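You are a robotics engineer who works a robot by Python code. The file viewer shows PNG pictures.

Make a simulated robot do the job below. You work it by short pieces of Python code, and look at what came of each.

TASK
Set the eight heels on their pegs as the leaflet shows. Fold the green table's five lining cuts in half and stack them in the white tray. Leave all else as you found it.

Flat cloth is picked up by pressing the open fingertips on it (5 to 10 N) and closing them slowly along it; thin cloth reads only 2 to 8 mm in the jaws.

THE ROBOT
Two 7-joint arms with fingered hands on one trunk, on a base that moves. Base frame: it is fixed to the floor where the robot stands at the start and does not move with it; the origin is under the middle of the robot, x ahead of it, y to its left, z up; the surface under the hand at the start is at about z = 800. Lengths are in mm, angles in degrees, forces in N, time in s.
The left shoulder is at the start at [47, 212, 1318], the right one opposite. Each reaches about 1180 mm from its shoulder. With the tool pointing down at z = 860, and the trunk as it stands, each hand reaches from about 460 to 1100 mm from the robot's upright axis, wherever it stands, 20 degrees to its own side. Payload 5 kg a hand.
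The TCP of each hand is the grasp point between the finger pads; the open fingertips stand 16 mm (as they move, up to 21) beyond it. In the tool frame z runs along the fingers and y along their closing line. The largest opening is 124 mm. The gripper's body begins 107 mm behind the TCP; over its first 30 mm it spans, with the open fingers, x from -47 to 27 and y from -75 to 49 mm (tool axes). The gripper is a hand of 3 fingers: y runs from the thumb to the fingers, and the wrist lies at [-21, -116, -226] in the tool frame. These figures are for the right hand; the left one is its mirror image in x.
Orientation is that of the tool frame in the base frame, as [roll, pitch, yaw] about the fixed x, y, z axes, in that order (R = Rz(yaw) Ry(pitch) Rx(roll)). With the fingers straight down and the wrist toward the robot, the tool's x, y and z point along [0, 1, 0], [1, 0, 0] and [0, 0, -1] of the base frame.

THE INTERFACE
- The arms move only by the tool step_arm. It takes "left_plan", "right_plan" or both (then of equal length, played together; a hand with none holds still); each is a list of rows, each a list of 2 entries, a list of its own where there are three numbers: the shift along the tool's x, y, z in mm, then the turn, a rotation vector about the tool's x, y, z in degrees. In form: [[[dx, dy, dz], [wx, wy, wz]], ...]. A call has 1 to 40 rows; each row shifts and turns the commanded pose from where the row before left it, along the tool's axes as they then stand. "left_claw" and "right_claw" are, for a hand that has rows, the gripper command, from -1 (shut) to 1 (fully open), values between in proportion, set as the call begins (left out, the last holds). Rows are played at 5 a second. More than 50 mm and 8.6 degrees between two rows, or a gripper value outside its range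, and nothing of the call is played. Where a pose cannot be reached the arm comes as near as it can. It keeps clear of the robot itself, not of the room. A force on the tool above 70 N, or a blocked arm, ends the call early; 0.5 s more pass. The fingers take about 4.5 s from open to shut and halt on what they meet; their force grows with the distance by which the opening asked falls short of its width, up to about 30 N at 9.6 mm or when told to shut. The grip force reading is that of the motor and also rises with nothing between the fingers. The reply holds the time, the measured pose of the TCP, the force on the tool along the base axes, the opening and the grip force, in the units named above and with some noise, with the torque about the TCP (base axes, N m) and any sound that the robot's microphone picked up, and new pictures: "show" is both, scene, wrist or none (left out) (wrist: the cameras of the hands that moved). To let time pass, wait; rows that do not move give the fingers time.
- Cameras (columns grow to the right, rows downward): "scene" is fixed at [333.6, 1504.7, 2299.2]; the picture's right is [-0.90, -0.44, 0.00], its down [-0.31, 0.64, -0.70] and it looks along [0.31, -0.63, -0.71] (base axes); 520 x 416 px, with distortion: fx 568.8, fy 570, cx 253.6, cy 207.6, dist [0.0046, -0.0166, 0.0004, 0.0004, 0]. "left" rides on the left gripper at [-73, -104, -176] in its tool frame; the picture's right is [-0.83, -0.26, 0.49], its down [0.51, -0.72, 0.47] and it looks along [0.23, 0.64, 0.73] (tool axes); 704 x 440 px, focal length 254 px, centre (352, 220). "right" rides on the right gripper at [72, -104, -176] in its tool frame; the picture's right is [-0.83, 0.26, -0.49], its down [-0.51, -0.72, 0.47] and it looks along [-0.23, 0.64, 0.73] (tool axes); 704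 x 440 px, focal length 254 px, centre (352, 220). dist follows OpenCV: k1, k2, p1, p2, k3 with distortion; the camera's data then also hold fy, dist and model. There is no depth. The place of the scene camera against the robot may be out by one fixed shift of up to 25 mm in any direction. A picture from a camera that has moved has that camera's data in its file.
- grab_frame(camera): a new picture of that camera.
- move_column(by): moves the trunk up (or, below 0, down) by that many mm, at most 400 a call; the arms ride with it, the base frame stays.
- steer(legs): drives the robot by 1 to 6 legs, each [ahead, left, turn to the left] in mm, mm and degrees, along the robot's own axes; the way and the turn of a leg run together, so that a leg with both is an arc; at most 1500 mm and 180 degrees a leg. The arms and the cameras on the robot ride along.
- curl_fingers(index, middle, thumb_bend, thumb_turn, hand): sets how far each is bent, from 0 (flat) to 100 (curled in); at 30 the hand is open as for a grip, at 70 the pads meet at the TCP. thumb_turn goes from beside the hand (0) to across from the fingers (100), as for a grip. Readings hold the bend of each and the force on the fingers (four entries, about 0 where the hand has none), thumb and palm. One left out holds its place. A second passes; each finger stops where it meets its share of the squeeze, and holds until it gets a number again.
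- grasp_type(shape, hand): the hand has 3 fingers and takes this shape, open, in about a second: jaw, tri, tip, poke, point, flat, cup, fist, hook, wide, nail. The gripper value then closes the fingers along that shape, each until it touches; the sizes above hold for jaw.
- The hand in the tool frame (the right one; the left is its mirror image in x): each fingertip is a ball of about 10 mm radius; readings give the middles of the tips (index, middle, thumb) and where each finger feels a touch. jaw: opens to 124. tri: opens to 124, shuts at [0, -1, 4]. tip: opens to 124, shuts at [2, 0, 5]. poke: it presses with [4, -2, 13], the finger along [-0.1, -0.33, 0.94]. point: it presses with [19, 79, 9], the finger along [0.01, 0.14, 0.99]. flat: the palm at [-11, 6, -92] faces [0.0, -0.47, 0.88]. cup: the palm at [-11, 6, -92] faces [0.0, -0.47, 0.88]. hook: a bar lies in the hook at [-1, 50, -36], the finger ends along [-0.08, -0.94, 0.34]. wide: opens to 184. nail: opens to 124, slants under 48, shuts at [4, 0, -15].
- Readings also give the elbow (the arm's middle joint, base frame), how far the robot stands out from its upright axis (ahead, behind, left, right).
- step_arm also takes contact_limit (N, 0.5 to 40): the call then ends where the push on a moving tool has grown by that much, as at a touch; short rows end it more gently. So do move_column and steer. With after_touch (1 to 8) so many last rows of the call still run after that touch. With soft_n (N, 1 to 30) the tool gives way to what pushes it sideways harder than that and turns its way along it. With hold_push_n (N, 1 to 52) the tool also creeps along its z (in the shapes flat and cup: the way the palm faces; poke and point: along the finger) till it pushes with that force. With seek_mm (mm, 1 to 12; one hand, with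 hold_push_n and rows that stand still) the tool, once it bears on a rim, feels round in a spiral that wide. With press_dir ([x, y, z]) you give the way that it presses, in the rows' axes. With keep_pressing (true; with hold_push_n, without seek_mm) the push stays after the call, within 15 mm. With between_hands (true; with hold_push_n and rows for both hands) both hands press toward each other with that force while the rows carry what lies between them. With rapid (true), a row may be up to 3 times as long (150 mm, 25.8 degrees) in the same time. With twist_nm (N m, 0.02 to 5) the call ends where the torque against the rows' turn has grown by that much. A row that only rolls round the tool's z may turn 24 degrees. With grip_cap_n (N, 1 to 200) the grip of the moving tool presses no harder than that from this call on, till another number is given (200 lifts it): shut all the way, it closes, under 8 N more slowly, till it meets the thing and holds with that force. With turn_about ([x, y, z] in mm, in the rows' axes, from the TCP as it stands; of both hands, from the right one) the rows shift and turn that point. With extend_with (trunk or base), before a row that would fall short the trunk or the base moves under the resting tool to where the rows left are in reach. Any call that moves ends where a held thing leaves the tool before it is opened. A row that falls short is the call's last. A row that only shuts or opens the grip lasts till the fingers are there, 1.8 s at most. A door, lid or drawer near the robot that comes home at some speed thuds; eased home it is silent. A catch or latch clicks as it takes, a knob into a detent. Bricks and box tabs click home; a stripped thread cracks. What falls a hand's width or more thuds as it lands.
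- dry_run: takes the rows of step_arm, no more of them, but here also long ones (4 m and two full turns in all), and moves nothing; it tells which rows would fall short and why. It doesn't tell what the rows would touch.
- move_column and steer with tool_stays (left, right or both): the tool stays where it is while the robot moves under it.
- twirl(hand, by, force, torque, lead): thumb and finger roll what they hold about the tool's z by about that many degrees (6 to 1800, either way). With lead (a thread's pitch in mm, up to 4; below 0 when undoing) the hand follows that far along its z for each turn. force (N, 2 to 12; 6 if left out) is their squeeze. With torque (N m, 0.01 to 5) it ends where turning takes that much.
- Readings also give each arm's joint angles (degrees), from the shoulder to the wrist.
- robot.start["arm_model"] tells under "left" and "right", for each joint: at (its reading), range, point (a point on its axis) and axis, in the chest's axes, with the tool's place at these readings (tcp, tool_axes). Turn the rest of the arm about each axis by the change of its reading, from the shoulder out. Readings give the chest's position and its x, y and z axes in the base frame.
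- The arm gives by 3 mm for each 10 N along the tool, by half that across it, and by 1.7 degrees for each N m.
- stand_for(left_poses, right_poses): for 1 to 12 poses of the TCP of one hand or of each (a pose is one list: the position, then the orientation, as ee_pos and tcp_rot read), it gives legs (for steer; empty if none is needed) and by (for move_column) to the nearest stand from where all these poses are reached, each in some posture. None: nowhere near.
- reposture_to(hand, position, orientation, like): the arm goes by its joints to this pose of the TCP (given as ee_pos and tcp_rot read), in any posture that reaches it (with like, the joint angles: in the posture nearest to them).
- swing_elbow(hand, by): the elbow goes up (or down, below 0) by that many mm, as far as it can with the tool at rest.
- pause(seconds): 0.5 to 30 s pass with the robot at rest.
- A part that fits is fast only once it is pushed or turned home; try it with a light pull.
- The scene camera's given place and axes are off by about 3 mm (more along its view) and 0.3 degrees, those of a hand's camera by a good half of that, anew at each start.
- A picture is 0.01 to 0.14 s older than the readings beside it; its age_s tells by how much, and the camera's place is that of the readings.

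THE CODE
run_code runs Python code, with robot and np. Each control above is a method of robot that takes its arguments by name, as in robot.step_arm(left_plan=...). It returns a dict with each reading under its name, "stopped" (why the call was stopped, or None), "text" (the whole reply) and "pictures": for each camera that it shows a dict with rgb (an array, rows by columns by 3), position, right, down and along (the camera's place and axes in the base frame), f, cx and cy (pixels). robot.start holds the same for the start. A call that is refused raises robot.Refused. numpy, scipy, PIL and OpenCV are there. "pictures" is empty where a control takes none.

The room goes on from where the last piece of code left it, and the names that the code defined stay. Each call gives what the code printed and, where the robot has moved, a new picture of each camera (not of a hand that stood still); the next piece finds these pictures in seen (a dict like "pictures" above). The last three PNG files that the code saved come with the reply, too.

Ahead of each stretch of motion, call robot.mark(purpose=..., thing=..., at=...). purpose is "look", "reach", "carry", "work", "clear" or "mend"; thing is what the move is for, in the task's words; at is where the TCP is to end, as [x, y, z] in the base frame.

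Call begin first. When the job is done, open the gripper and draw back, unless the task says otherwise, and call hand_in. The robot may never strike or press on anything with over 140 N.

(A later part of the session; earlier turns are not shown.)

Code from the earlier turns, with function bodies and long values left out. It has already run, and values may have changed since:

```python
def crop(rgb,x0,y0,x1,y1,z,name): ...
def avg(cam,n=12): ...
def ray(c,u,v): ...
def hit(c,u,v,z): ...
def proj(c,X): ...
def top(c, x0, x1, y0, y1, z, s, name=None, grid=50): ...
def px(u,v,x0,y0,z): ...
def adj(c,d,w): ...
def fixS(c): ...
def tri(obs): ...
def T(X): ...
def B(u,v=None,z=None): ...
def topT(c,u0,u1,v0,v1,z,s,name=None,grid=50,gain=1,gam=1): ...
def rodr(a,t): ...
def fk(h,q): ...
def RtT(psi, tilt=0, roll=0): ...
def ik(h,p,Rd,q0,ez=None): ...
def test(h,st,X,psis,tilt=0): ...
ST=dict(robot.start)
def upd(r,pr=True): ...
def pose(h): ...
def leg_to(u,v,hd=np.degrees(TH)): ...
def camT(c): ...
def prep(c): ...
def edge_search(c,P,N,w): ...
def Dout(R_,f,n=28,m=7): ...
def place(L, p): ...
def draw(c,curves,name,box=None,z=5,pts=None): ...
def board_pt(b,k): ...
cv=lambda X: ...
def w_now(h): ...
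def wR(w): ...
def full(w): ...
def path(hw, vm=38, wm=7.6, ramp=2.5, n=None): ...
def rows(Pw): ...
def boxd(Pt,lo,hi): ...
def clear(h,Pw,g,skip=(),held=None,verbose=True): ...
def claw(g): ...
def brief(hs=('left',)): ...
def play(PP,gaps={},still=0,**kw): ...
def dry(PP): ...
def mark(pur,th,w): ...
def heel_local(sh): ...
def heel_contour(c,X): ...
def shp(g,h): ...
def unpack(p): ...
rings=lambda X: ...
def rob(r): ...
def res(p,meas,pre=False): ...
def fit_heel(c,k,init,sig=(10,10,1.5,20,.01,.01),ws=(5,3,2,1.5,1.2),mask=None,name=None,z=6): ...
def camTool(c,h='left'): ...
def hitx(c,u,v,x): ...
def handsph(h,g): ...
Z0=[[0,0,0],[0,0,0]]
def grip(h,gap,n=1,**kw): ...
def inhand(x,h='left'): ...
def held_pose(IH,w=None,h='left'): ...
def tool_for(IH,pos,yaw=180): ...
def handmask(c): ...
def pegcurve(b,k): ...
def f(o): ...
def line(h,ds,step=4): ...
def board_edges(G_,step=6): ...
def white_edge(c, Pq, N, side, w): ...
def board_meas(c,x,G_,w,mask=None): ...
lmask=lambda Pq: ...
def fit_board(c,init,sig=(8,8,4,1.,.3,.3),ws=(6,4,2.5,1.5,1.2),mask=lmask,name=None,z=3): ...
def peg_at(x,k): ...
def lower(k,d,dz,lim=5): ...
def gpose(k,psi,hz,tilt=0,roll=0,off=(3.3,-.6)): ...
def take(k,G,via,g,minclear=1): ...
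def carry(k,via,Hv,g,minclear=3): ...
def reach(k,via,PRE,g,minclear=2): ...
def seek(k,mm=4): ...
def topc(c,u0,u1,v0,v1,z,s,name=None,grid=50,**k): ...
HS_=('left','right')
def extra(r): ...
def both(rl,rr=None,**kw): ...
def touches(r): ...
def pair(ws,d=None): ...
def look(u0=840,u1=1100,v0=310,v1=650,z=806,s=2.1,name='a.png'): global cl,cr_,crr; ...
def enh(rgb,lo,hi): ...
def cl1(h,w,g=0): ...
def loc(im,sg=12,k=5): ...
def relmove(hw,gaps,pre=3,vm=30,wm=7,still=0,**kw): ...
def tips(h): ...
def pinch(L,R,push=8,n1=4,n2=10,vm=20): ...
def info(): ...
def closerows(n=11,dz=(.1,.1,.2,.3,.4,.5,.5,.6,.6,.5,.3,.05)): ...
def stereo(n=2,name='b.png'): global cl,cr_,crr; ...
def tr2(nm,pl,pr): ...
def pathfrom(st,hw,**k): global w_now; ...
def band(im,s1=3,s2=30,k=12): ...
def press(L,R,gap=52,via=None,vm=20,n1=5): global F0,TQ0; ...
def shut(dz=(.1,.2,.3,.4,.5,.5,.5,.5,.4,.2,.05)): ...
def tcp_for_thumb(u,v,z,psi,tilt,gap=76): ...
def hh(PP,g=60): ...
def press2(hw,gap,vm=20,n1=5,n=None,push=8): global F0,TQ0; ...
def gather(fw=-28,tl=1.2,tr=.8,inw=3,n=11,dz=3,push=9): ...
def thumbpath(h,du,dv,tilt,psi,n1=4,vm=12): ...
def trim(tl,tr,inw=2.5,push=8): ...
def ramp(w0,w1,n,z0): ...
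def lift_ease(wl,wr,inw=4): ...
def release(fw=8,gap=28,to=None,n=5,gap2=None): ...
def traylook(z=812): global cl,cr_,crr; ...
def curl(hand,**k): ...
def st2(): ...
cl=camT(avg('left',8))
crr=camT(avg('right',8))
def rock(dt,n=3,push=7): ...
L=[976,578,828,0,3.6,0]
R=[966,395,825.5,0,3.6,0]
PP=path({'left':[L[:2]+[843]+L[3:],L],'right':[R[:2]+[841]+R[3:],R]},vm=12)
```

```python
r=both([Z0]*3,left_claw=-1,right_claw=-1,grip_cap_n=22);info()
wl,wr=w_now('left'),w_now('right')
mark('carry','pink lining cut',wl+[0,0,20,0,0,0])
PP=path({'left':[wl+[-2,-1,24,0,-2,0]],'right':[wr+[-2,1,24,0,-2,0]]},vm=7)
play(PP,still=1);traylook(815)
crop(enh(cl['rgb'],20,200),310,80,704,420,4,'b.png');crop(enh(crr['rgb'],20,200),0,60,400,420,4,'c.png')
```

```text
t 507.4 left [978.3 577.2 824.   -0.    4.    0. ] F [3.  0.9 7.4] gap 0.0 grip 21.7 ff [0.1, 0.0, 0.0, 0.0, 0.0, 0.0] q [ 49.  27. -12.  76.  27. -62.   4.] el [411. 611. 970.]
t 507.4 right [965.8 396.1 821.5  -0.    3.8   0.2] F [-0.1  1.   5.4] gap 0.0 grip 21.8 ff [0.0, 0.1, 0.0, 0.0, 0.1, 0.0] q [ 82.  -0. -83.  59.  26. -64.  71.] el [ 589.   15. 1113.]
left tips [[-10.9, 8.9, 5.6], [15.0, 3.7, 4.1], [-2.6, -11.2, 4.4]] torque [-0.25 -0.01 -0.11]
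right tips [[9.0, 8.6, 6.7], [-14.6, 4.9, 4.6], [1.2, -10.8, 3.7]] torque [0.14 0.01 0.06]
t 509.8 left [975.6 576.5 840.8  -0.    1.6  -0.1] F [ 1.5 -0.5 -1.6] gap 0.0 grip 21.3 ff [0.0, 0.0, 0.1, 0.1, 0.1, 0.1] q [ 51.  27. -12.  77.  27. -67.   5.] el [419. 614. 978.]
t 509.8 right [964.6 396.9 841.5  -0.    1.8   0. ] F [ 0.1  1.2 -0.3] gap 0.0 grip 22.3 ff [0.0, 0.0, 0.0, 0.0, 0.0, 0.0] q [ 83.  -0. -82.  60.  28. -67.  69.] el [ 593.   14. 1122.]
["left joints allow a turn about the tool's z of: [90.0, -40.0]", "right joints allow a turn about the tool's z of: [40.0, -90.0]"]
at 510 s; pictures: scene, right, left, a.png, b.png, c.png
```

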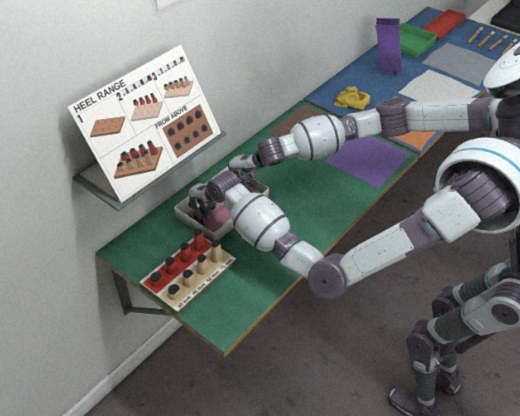

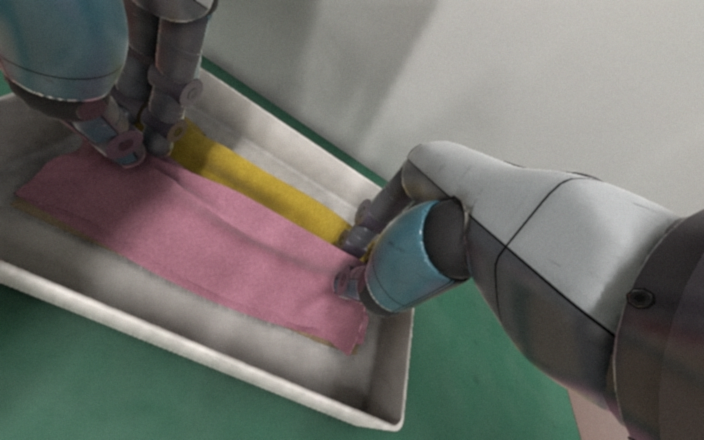

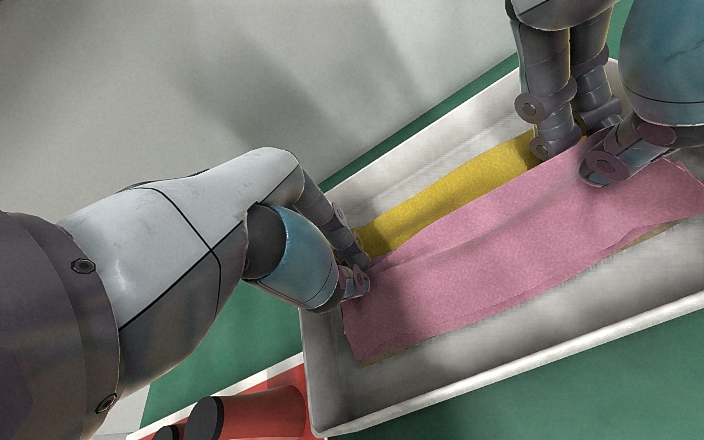

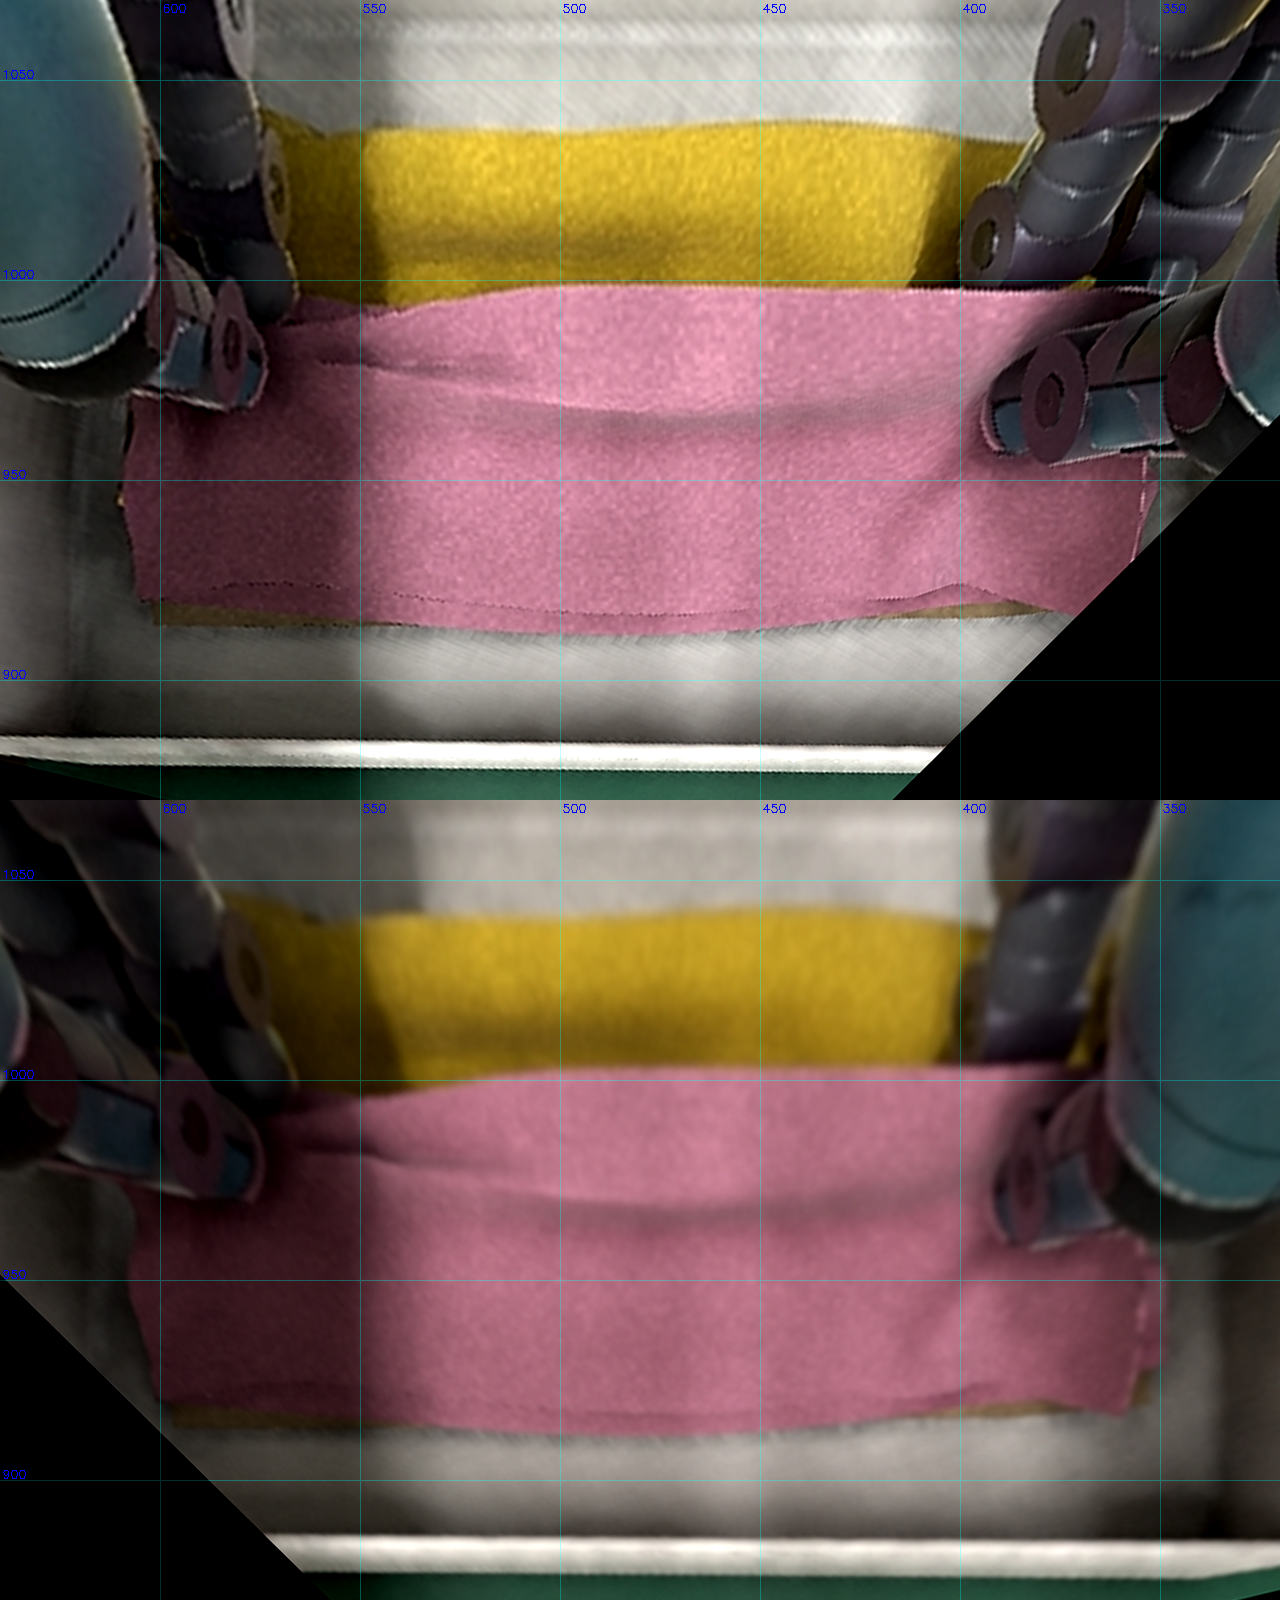

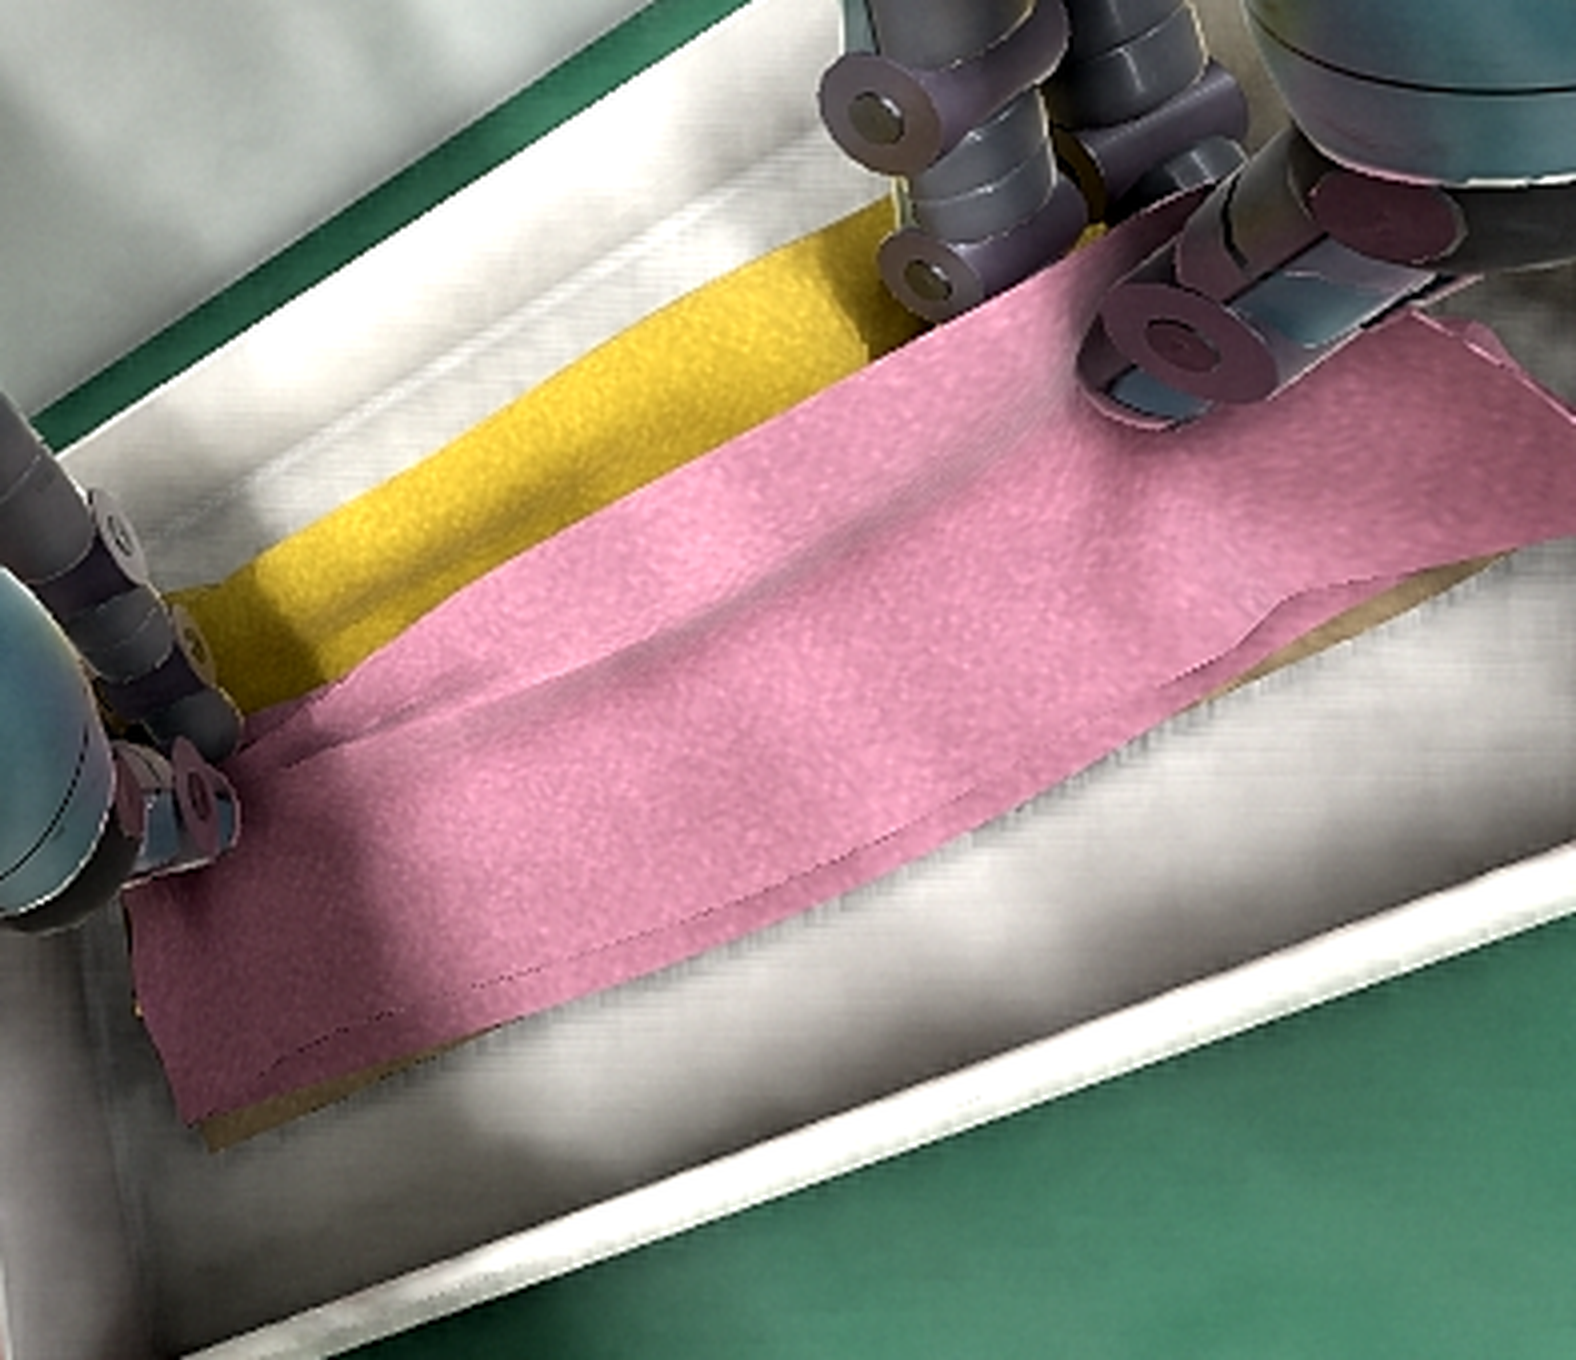

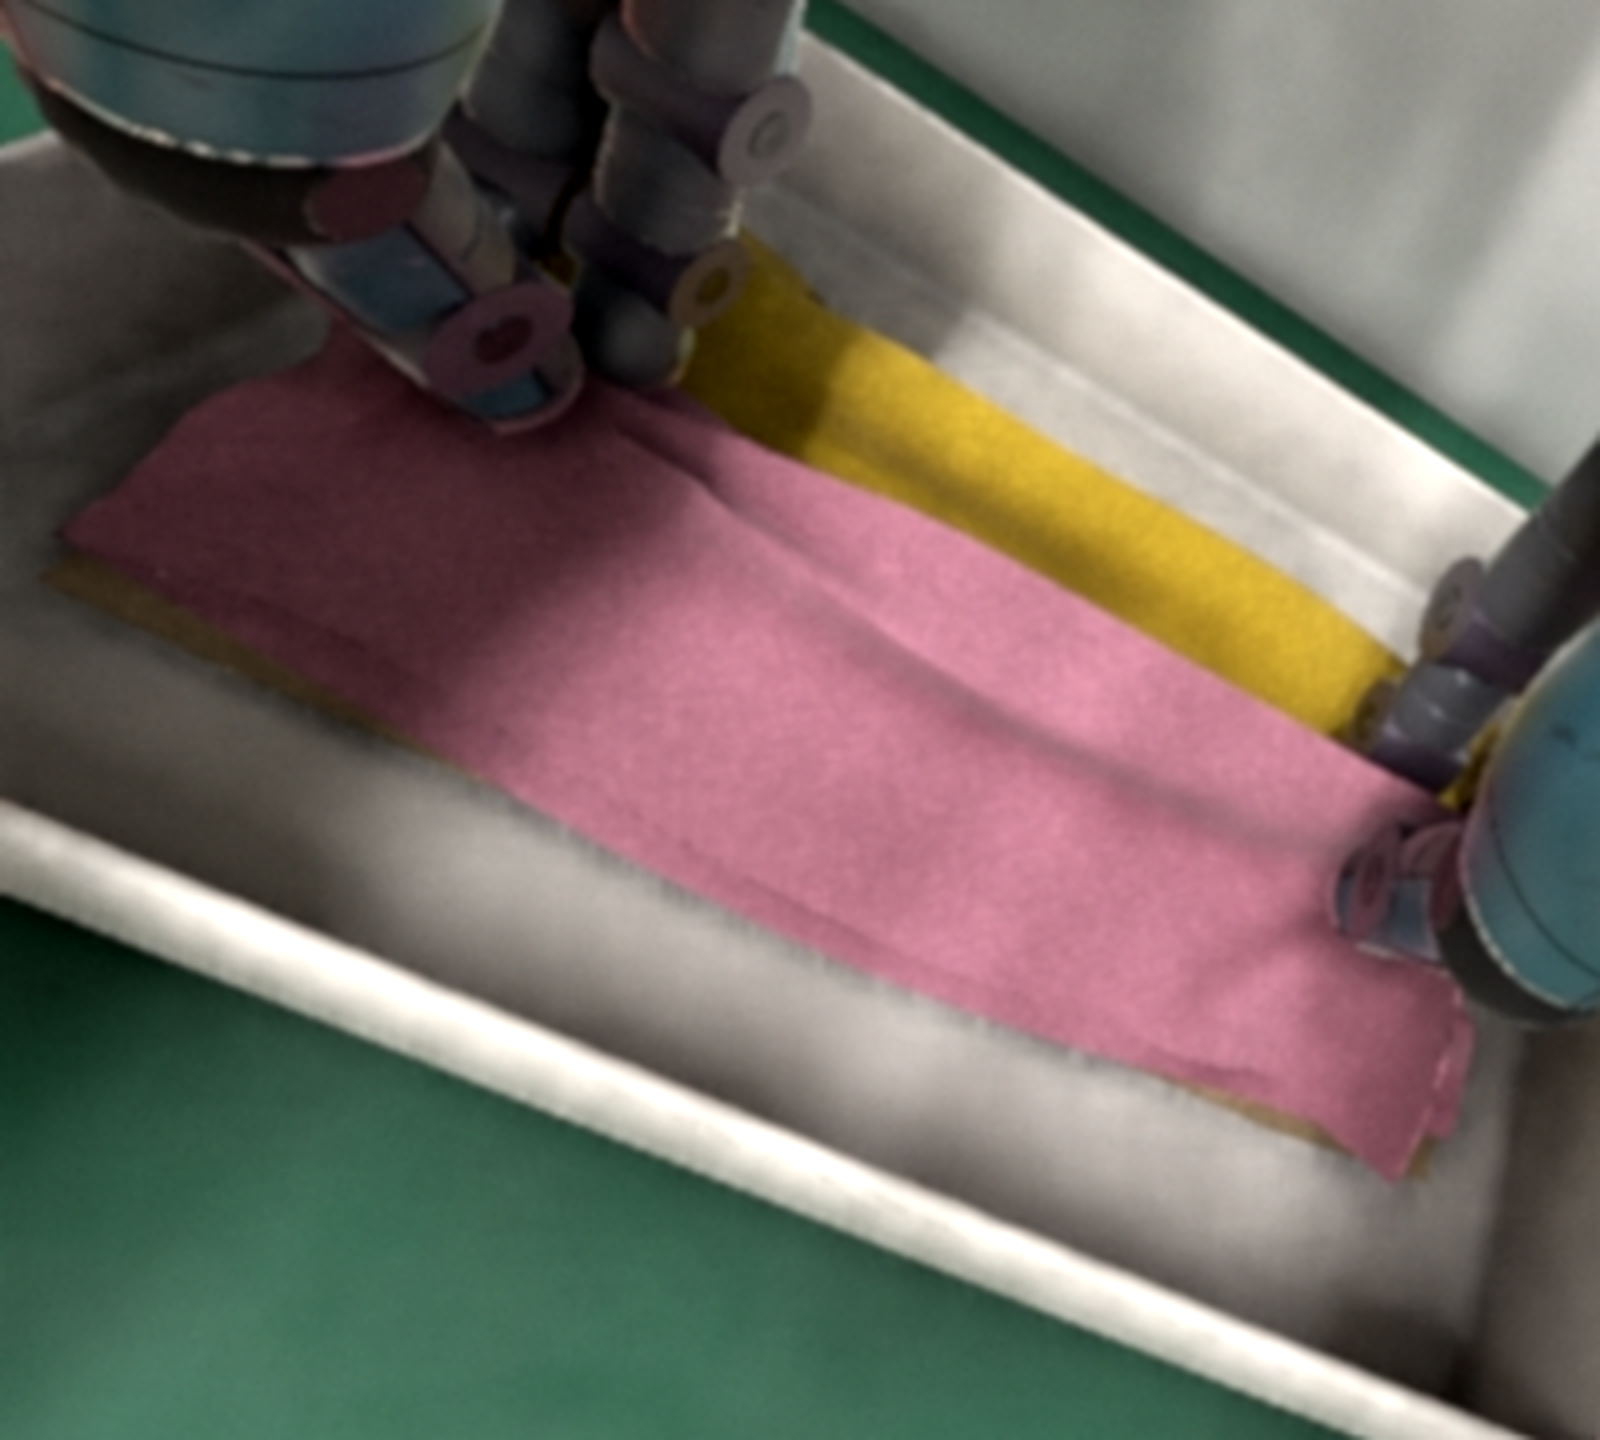

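```python
wl,wr=w_now('left'),w_now('right')
for rl in(1.5,-1.5):
    PP=path({'left':[wl+[-8,-1.5,25,0,0,rl],wl+[-25,-1.5,62,0,0,rl]],'right':[wr+[-8,1.5,25,0,0,-rl],wr+[-25,1.5,62,0,0,-rl]]},vm=12)
    print(rl,hh({h:PP[h][-2:] for h in PP},0))
```

```text
1.5 (np.float64(0.7), 0, (np.int64(36), np.int64(36)), 40)
-1.5 (np.float64(18.4), 0, (np.int64(36), np.int64(36)), 40)
at 510 s; pictures: none, as the robot has not moved
```

```python
rl=-1.5
PP=path({'left':[wl+[-8,-1.5,25,0,0,rl],wl+[-25,-1.5,62,0,0,rl]],'right':[wr+[-8,1.5,25,0,0,-rl],wr+[-25,1.5,62,0,0,-rl]]},vm=12)
mark('carry','pink lining cut',PP['left'][-1])
play(PP);stereo(3)
sc=avg('scene',8); crop(sc['rgb'],160,150,290,260,8,'c.png')
```

```text
t 512.6 left [950.6 575.  903.4  -0.1   1.5  -1.3] F [ 1.6  0.7 -2.1] gap 0.0 grip 21.7 ff [0.0, 0.0, 0.0, 0.0, 0.0, 0.0] q [ 50.  30. -10.  86.  30. -74.   7.] el [410. 633. 983.]
t 512.6 right [939.9 397.4 903.2  -0.    1.7   1.3] F [-0.1  0.1 -0.2] gap 0.0 grip 22.1 ff [0.1, 0.0, 0.1, 0.0, 0.0, 0.1] q [ 86.   3. -80.  71.  30. -74.  71.] el [ 602.  -16. 1138.]
["left joints allow a turn about the tool's z of: [120.0, -40.0]", "right joints allow a turn about the tool's z of: [50.0, -110.0]"]
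at 513 s; pictures: scene, right, left, b.png, c.png
```

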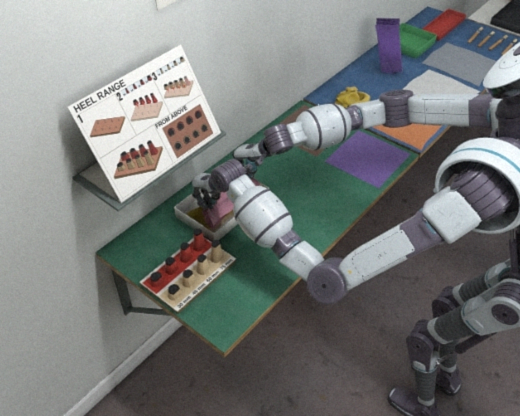

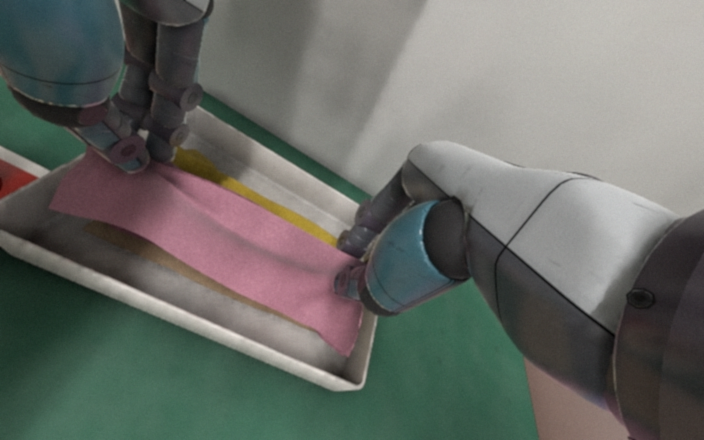

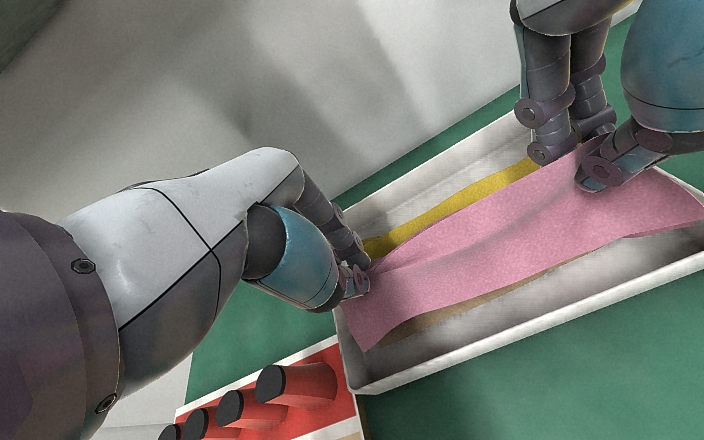

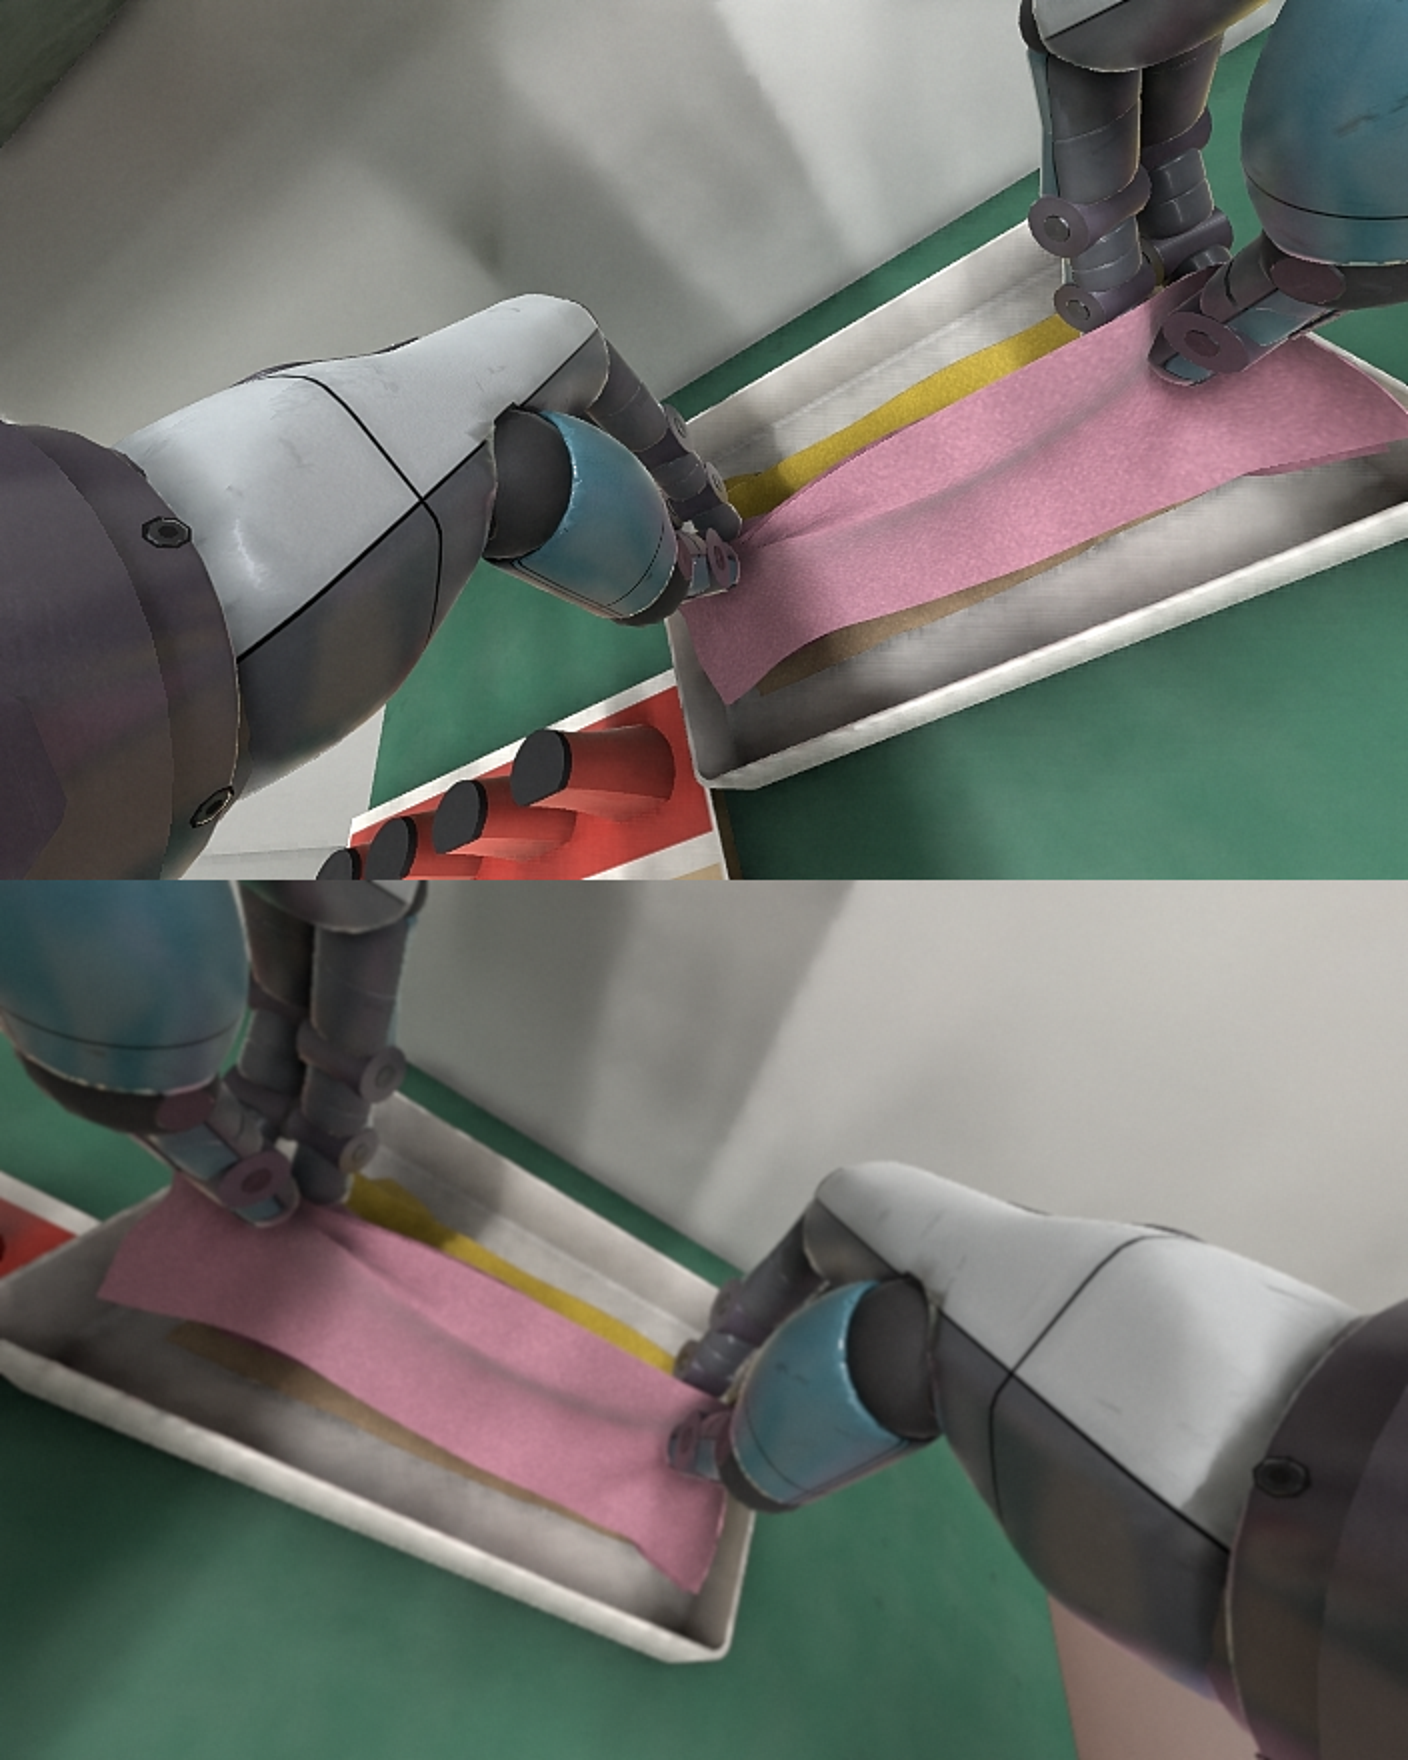

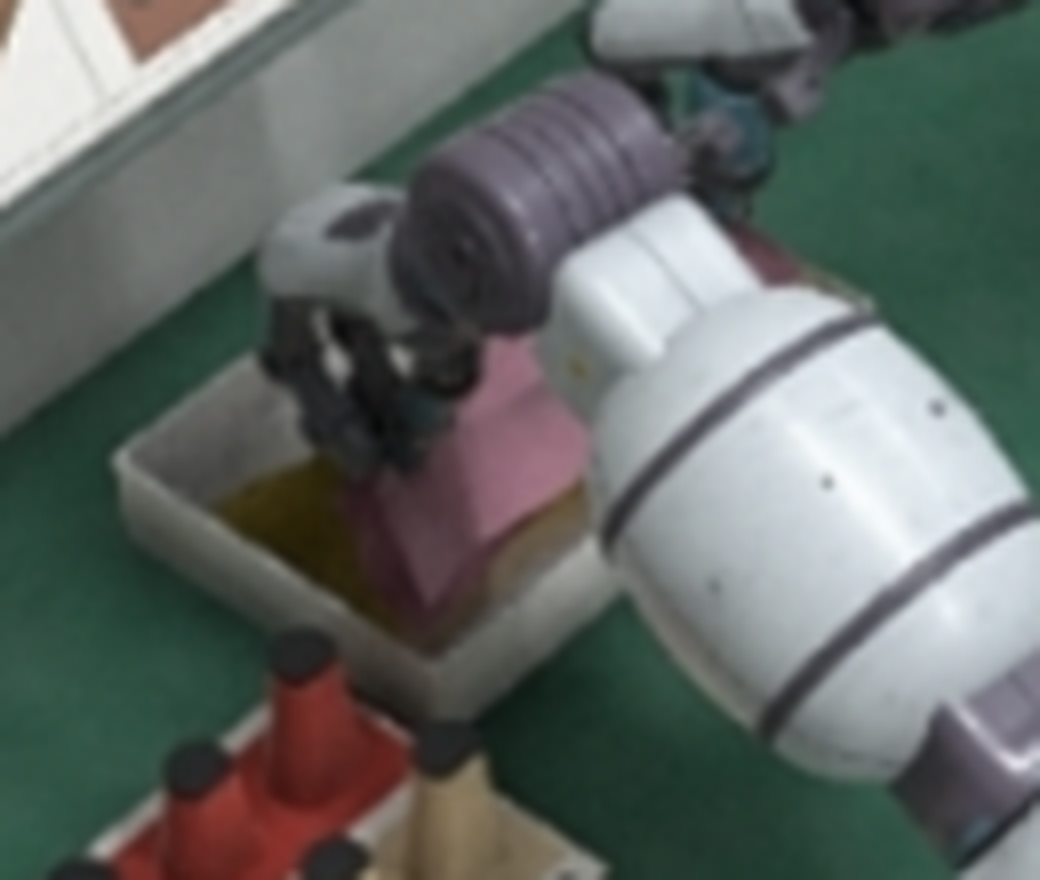

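```python
wl,wr=w_now('left'),w_now('right');d=(wr-wl)[:3];print(d)
def pr(ws,d,rl=-1.5):
    return {'left':[np.r_[x[:5],rl] for x in map(full,ws)],'right':[np.r_[x[:3]+d,x[3:5],-rl] for x in map(full,ws)]}
hw=pr([[935,565,945,0,1.5],[875,440,950,0,1.5],[850,300,925,0,1.5],[862,275,882,0,1.5],[890,275,850,0,1.5],[922,275,826,0,1.5]],d)
PP=path(hw,vm=26)
for h in PP: clear(h,PP[h],0)
print(hh(PP,0));dry(PP)
mark('carry','pink lining cut',[922,275,826])
play(PP);look(760,1080,20,340,802,2.4)
```

```text
[ -10.68458438 -177.53472803   -0.2       ]
left 21 rows; ik err 0.0; q [ 48.  13. -27.  90.   8. -75.  28.] hand-table 10@21; hand-tray 28@21;
right 21 rows; ik err 0.0; q [ 78.  35. -79.  91.  30. -63.  66.] hand-table 10@21;
(np.float64(17.8), 0, (np.int64(36), np.int64(36)), 40)
every row is in reach
left fingertips at the last pose, as now bent (base frame): [[969.0, 25.0, 822.0], [968.0, 50.0, 824.0], [954.0, 37.0, 823.0]]
right fingertips at the last pose, as now bent (base frame): [[917.0, -122.0, 820.0], [907.0, -148.0, 821.0], [899.0, -128.0, 822.0]]
t 517.3 left [922.5 274.2 827.5   0.2   1.4  -1.6] F [ 1.4  1.1 -1.8] gap 0.0 grip 22.3 ff [0.0, 0.1, 0.0, 0.1, 0.0, 0.0] q [ 48.  12. -27.  90.   8. -76.  28.] el [419. 487. 926.]
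t 517.3 right [911.1  97.7 825.4  -0.    1.3   1.9] F [-0.2 -0.4 -0.3] gap 0.0 grip 22.0 ff [0.0, 0.0, 0.0, 0.0, 0.0, 0.1] q [ 78.  35. -79.  91.  31. -62.  66.] el [ 513. -270. 1114.]
["left joints allow a turn about the tool's z of: [190.0, -50.0]", "right joints allow a turn about the tool's z of: [50.0, -200.0]"]
at 517 s; pictures: scene, right, left, a.png
```

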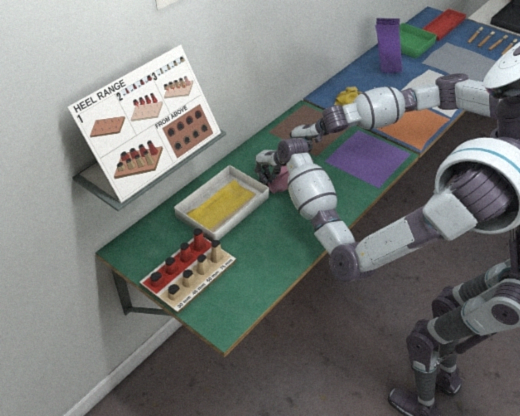

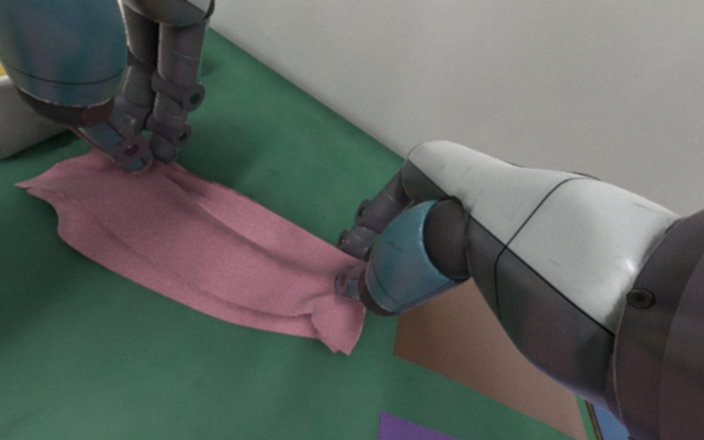

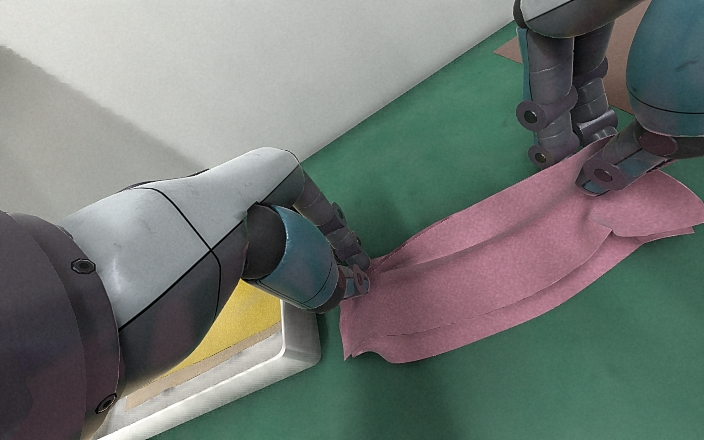

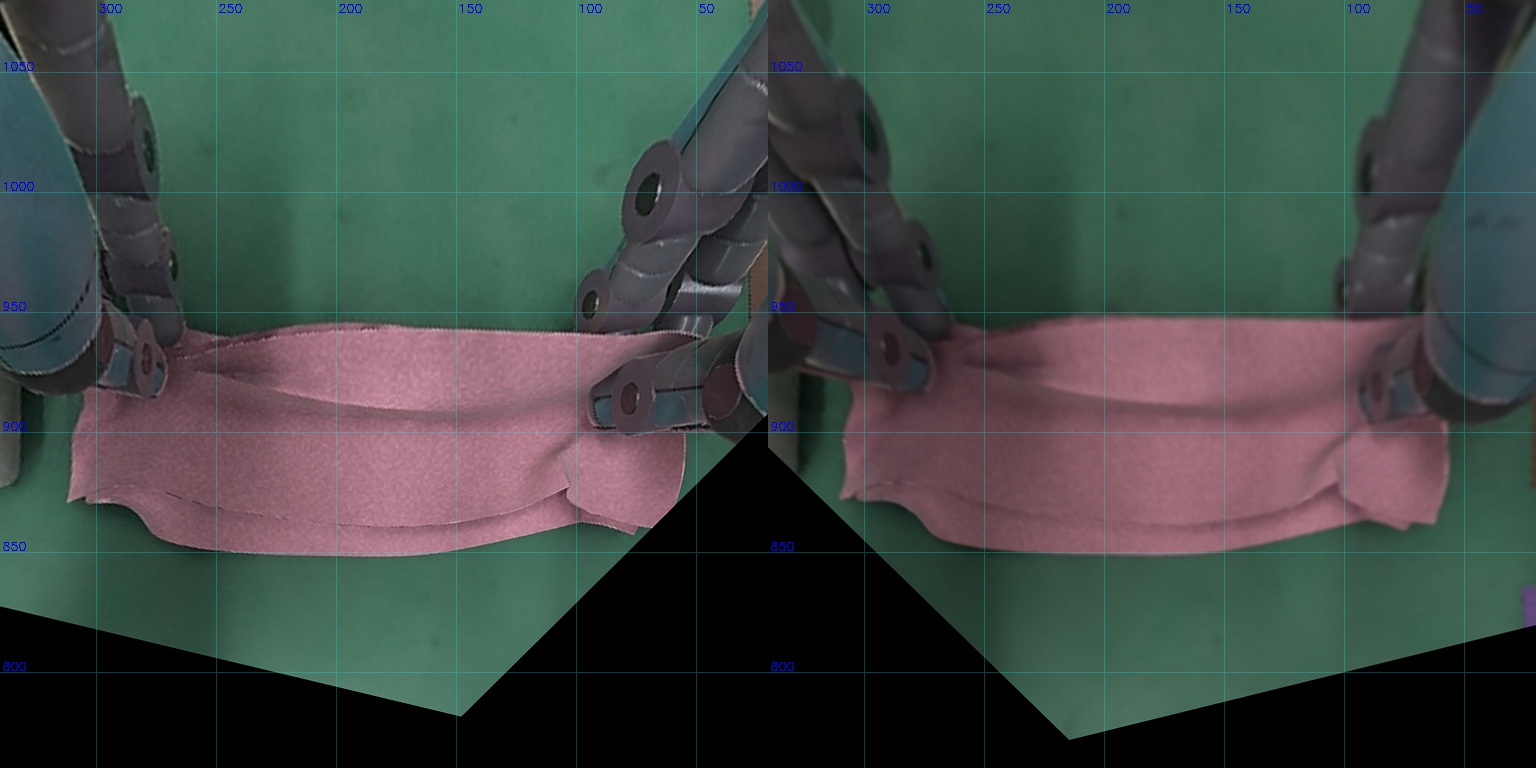

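```python
wl,wr=w_now('left'),w_now('right')
mark('clear','pink lining cut',[900,275,850])
A=np.array([wl+np.array([12,0,-3,0,0,0])*i/5 for i in range(6)]);Bq=np.array([wr+np.array([12,0,-3,0,0,0])*i/5 for i in range(6)])
P2=pathfrom({'left':A[-1],'right':Bq[-1]},{'left':[A[-1]+[2,0,22,0,0,0],[915,280,862,0,3,0]],'right':[Bq[-1]+[2,0,22,0,0,0],[908,95,859,0,3,0]]},vm=14)
PP={'left':np.vstack([A,P2['left'][1:]]),'right':np.vstack([Bq,P2['right'][1:]])}
play(PP,gaps={'left':36,'right':36},grip_cap_n=200);look(780,1020,20,340,802,2.5);stereo(3)
```

```text
t 520.0 left [915.  280.3 860.8   0.1   3.2   0.1] F [ 1.5  1.  -1.9] gap 36.8 grip 0.1 ff [0.0, 0.0, 0.0, 0.0, 0.0, 0.0] q [ 48.  13. -27.  94.   7. -79.  28.] el [419. 495. 927.]
t 520.0 right [908.7  95.7 857.8  -0.    3.4   0. ] F [-0.1 -0.8  0. ] gap 36.8 grip 0.0 ff [0.0, 0.0, 0.0, 0.0, 0.0, 0.0] q [ 79.  36. -79.  95.  29. -66.  67.] el [ 514. -278. 1126.]
["left joints allow a turn about the tool's z of: [200.0, -40.0]", "right joints allow a turn about the tool's z of: [50.0, -210.0]"]
at 520 s; pictures: scene, right, left, a.png, b.png
```

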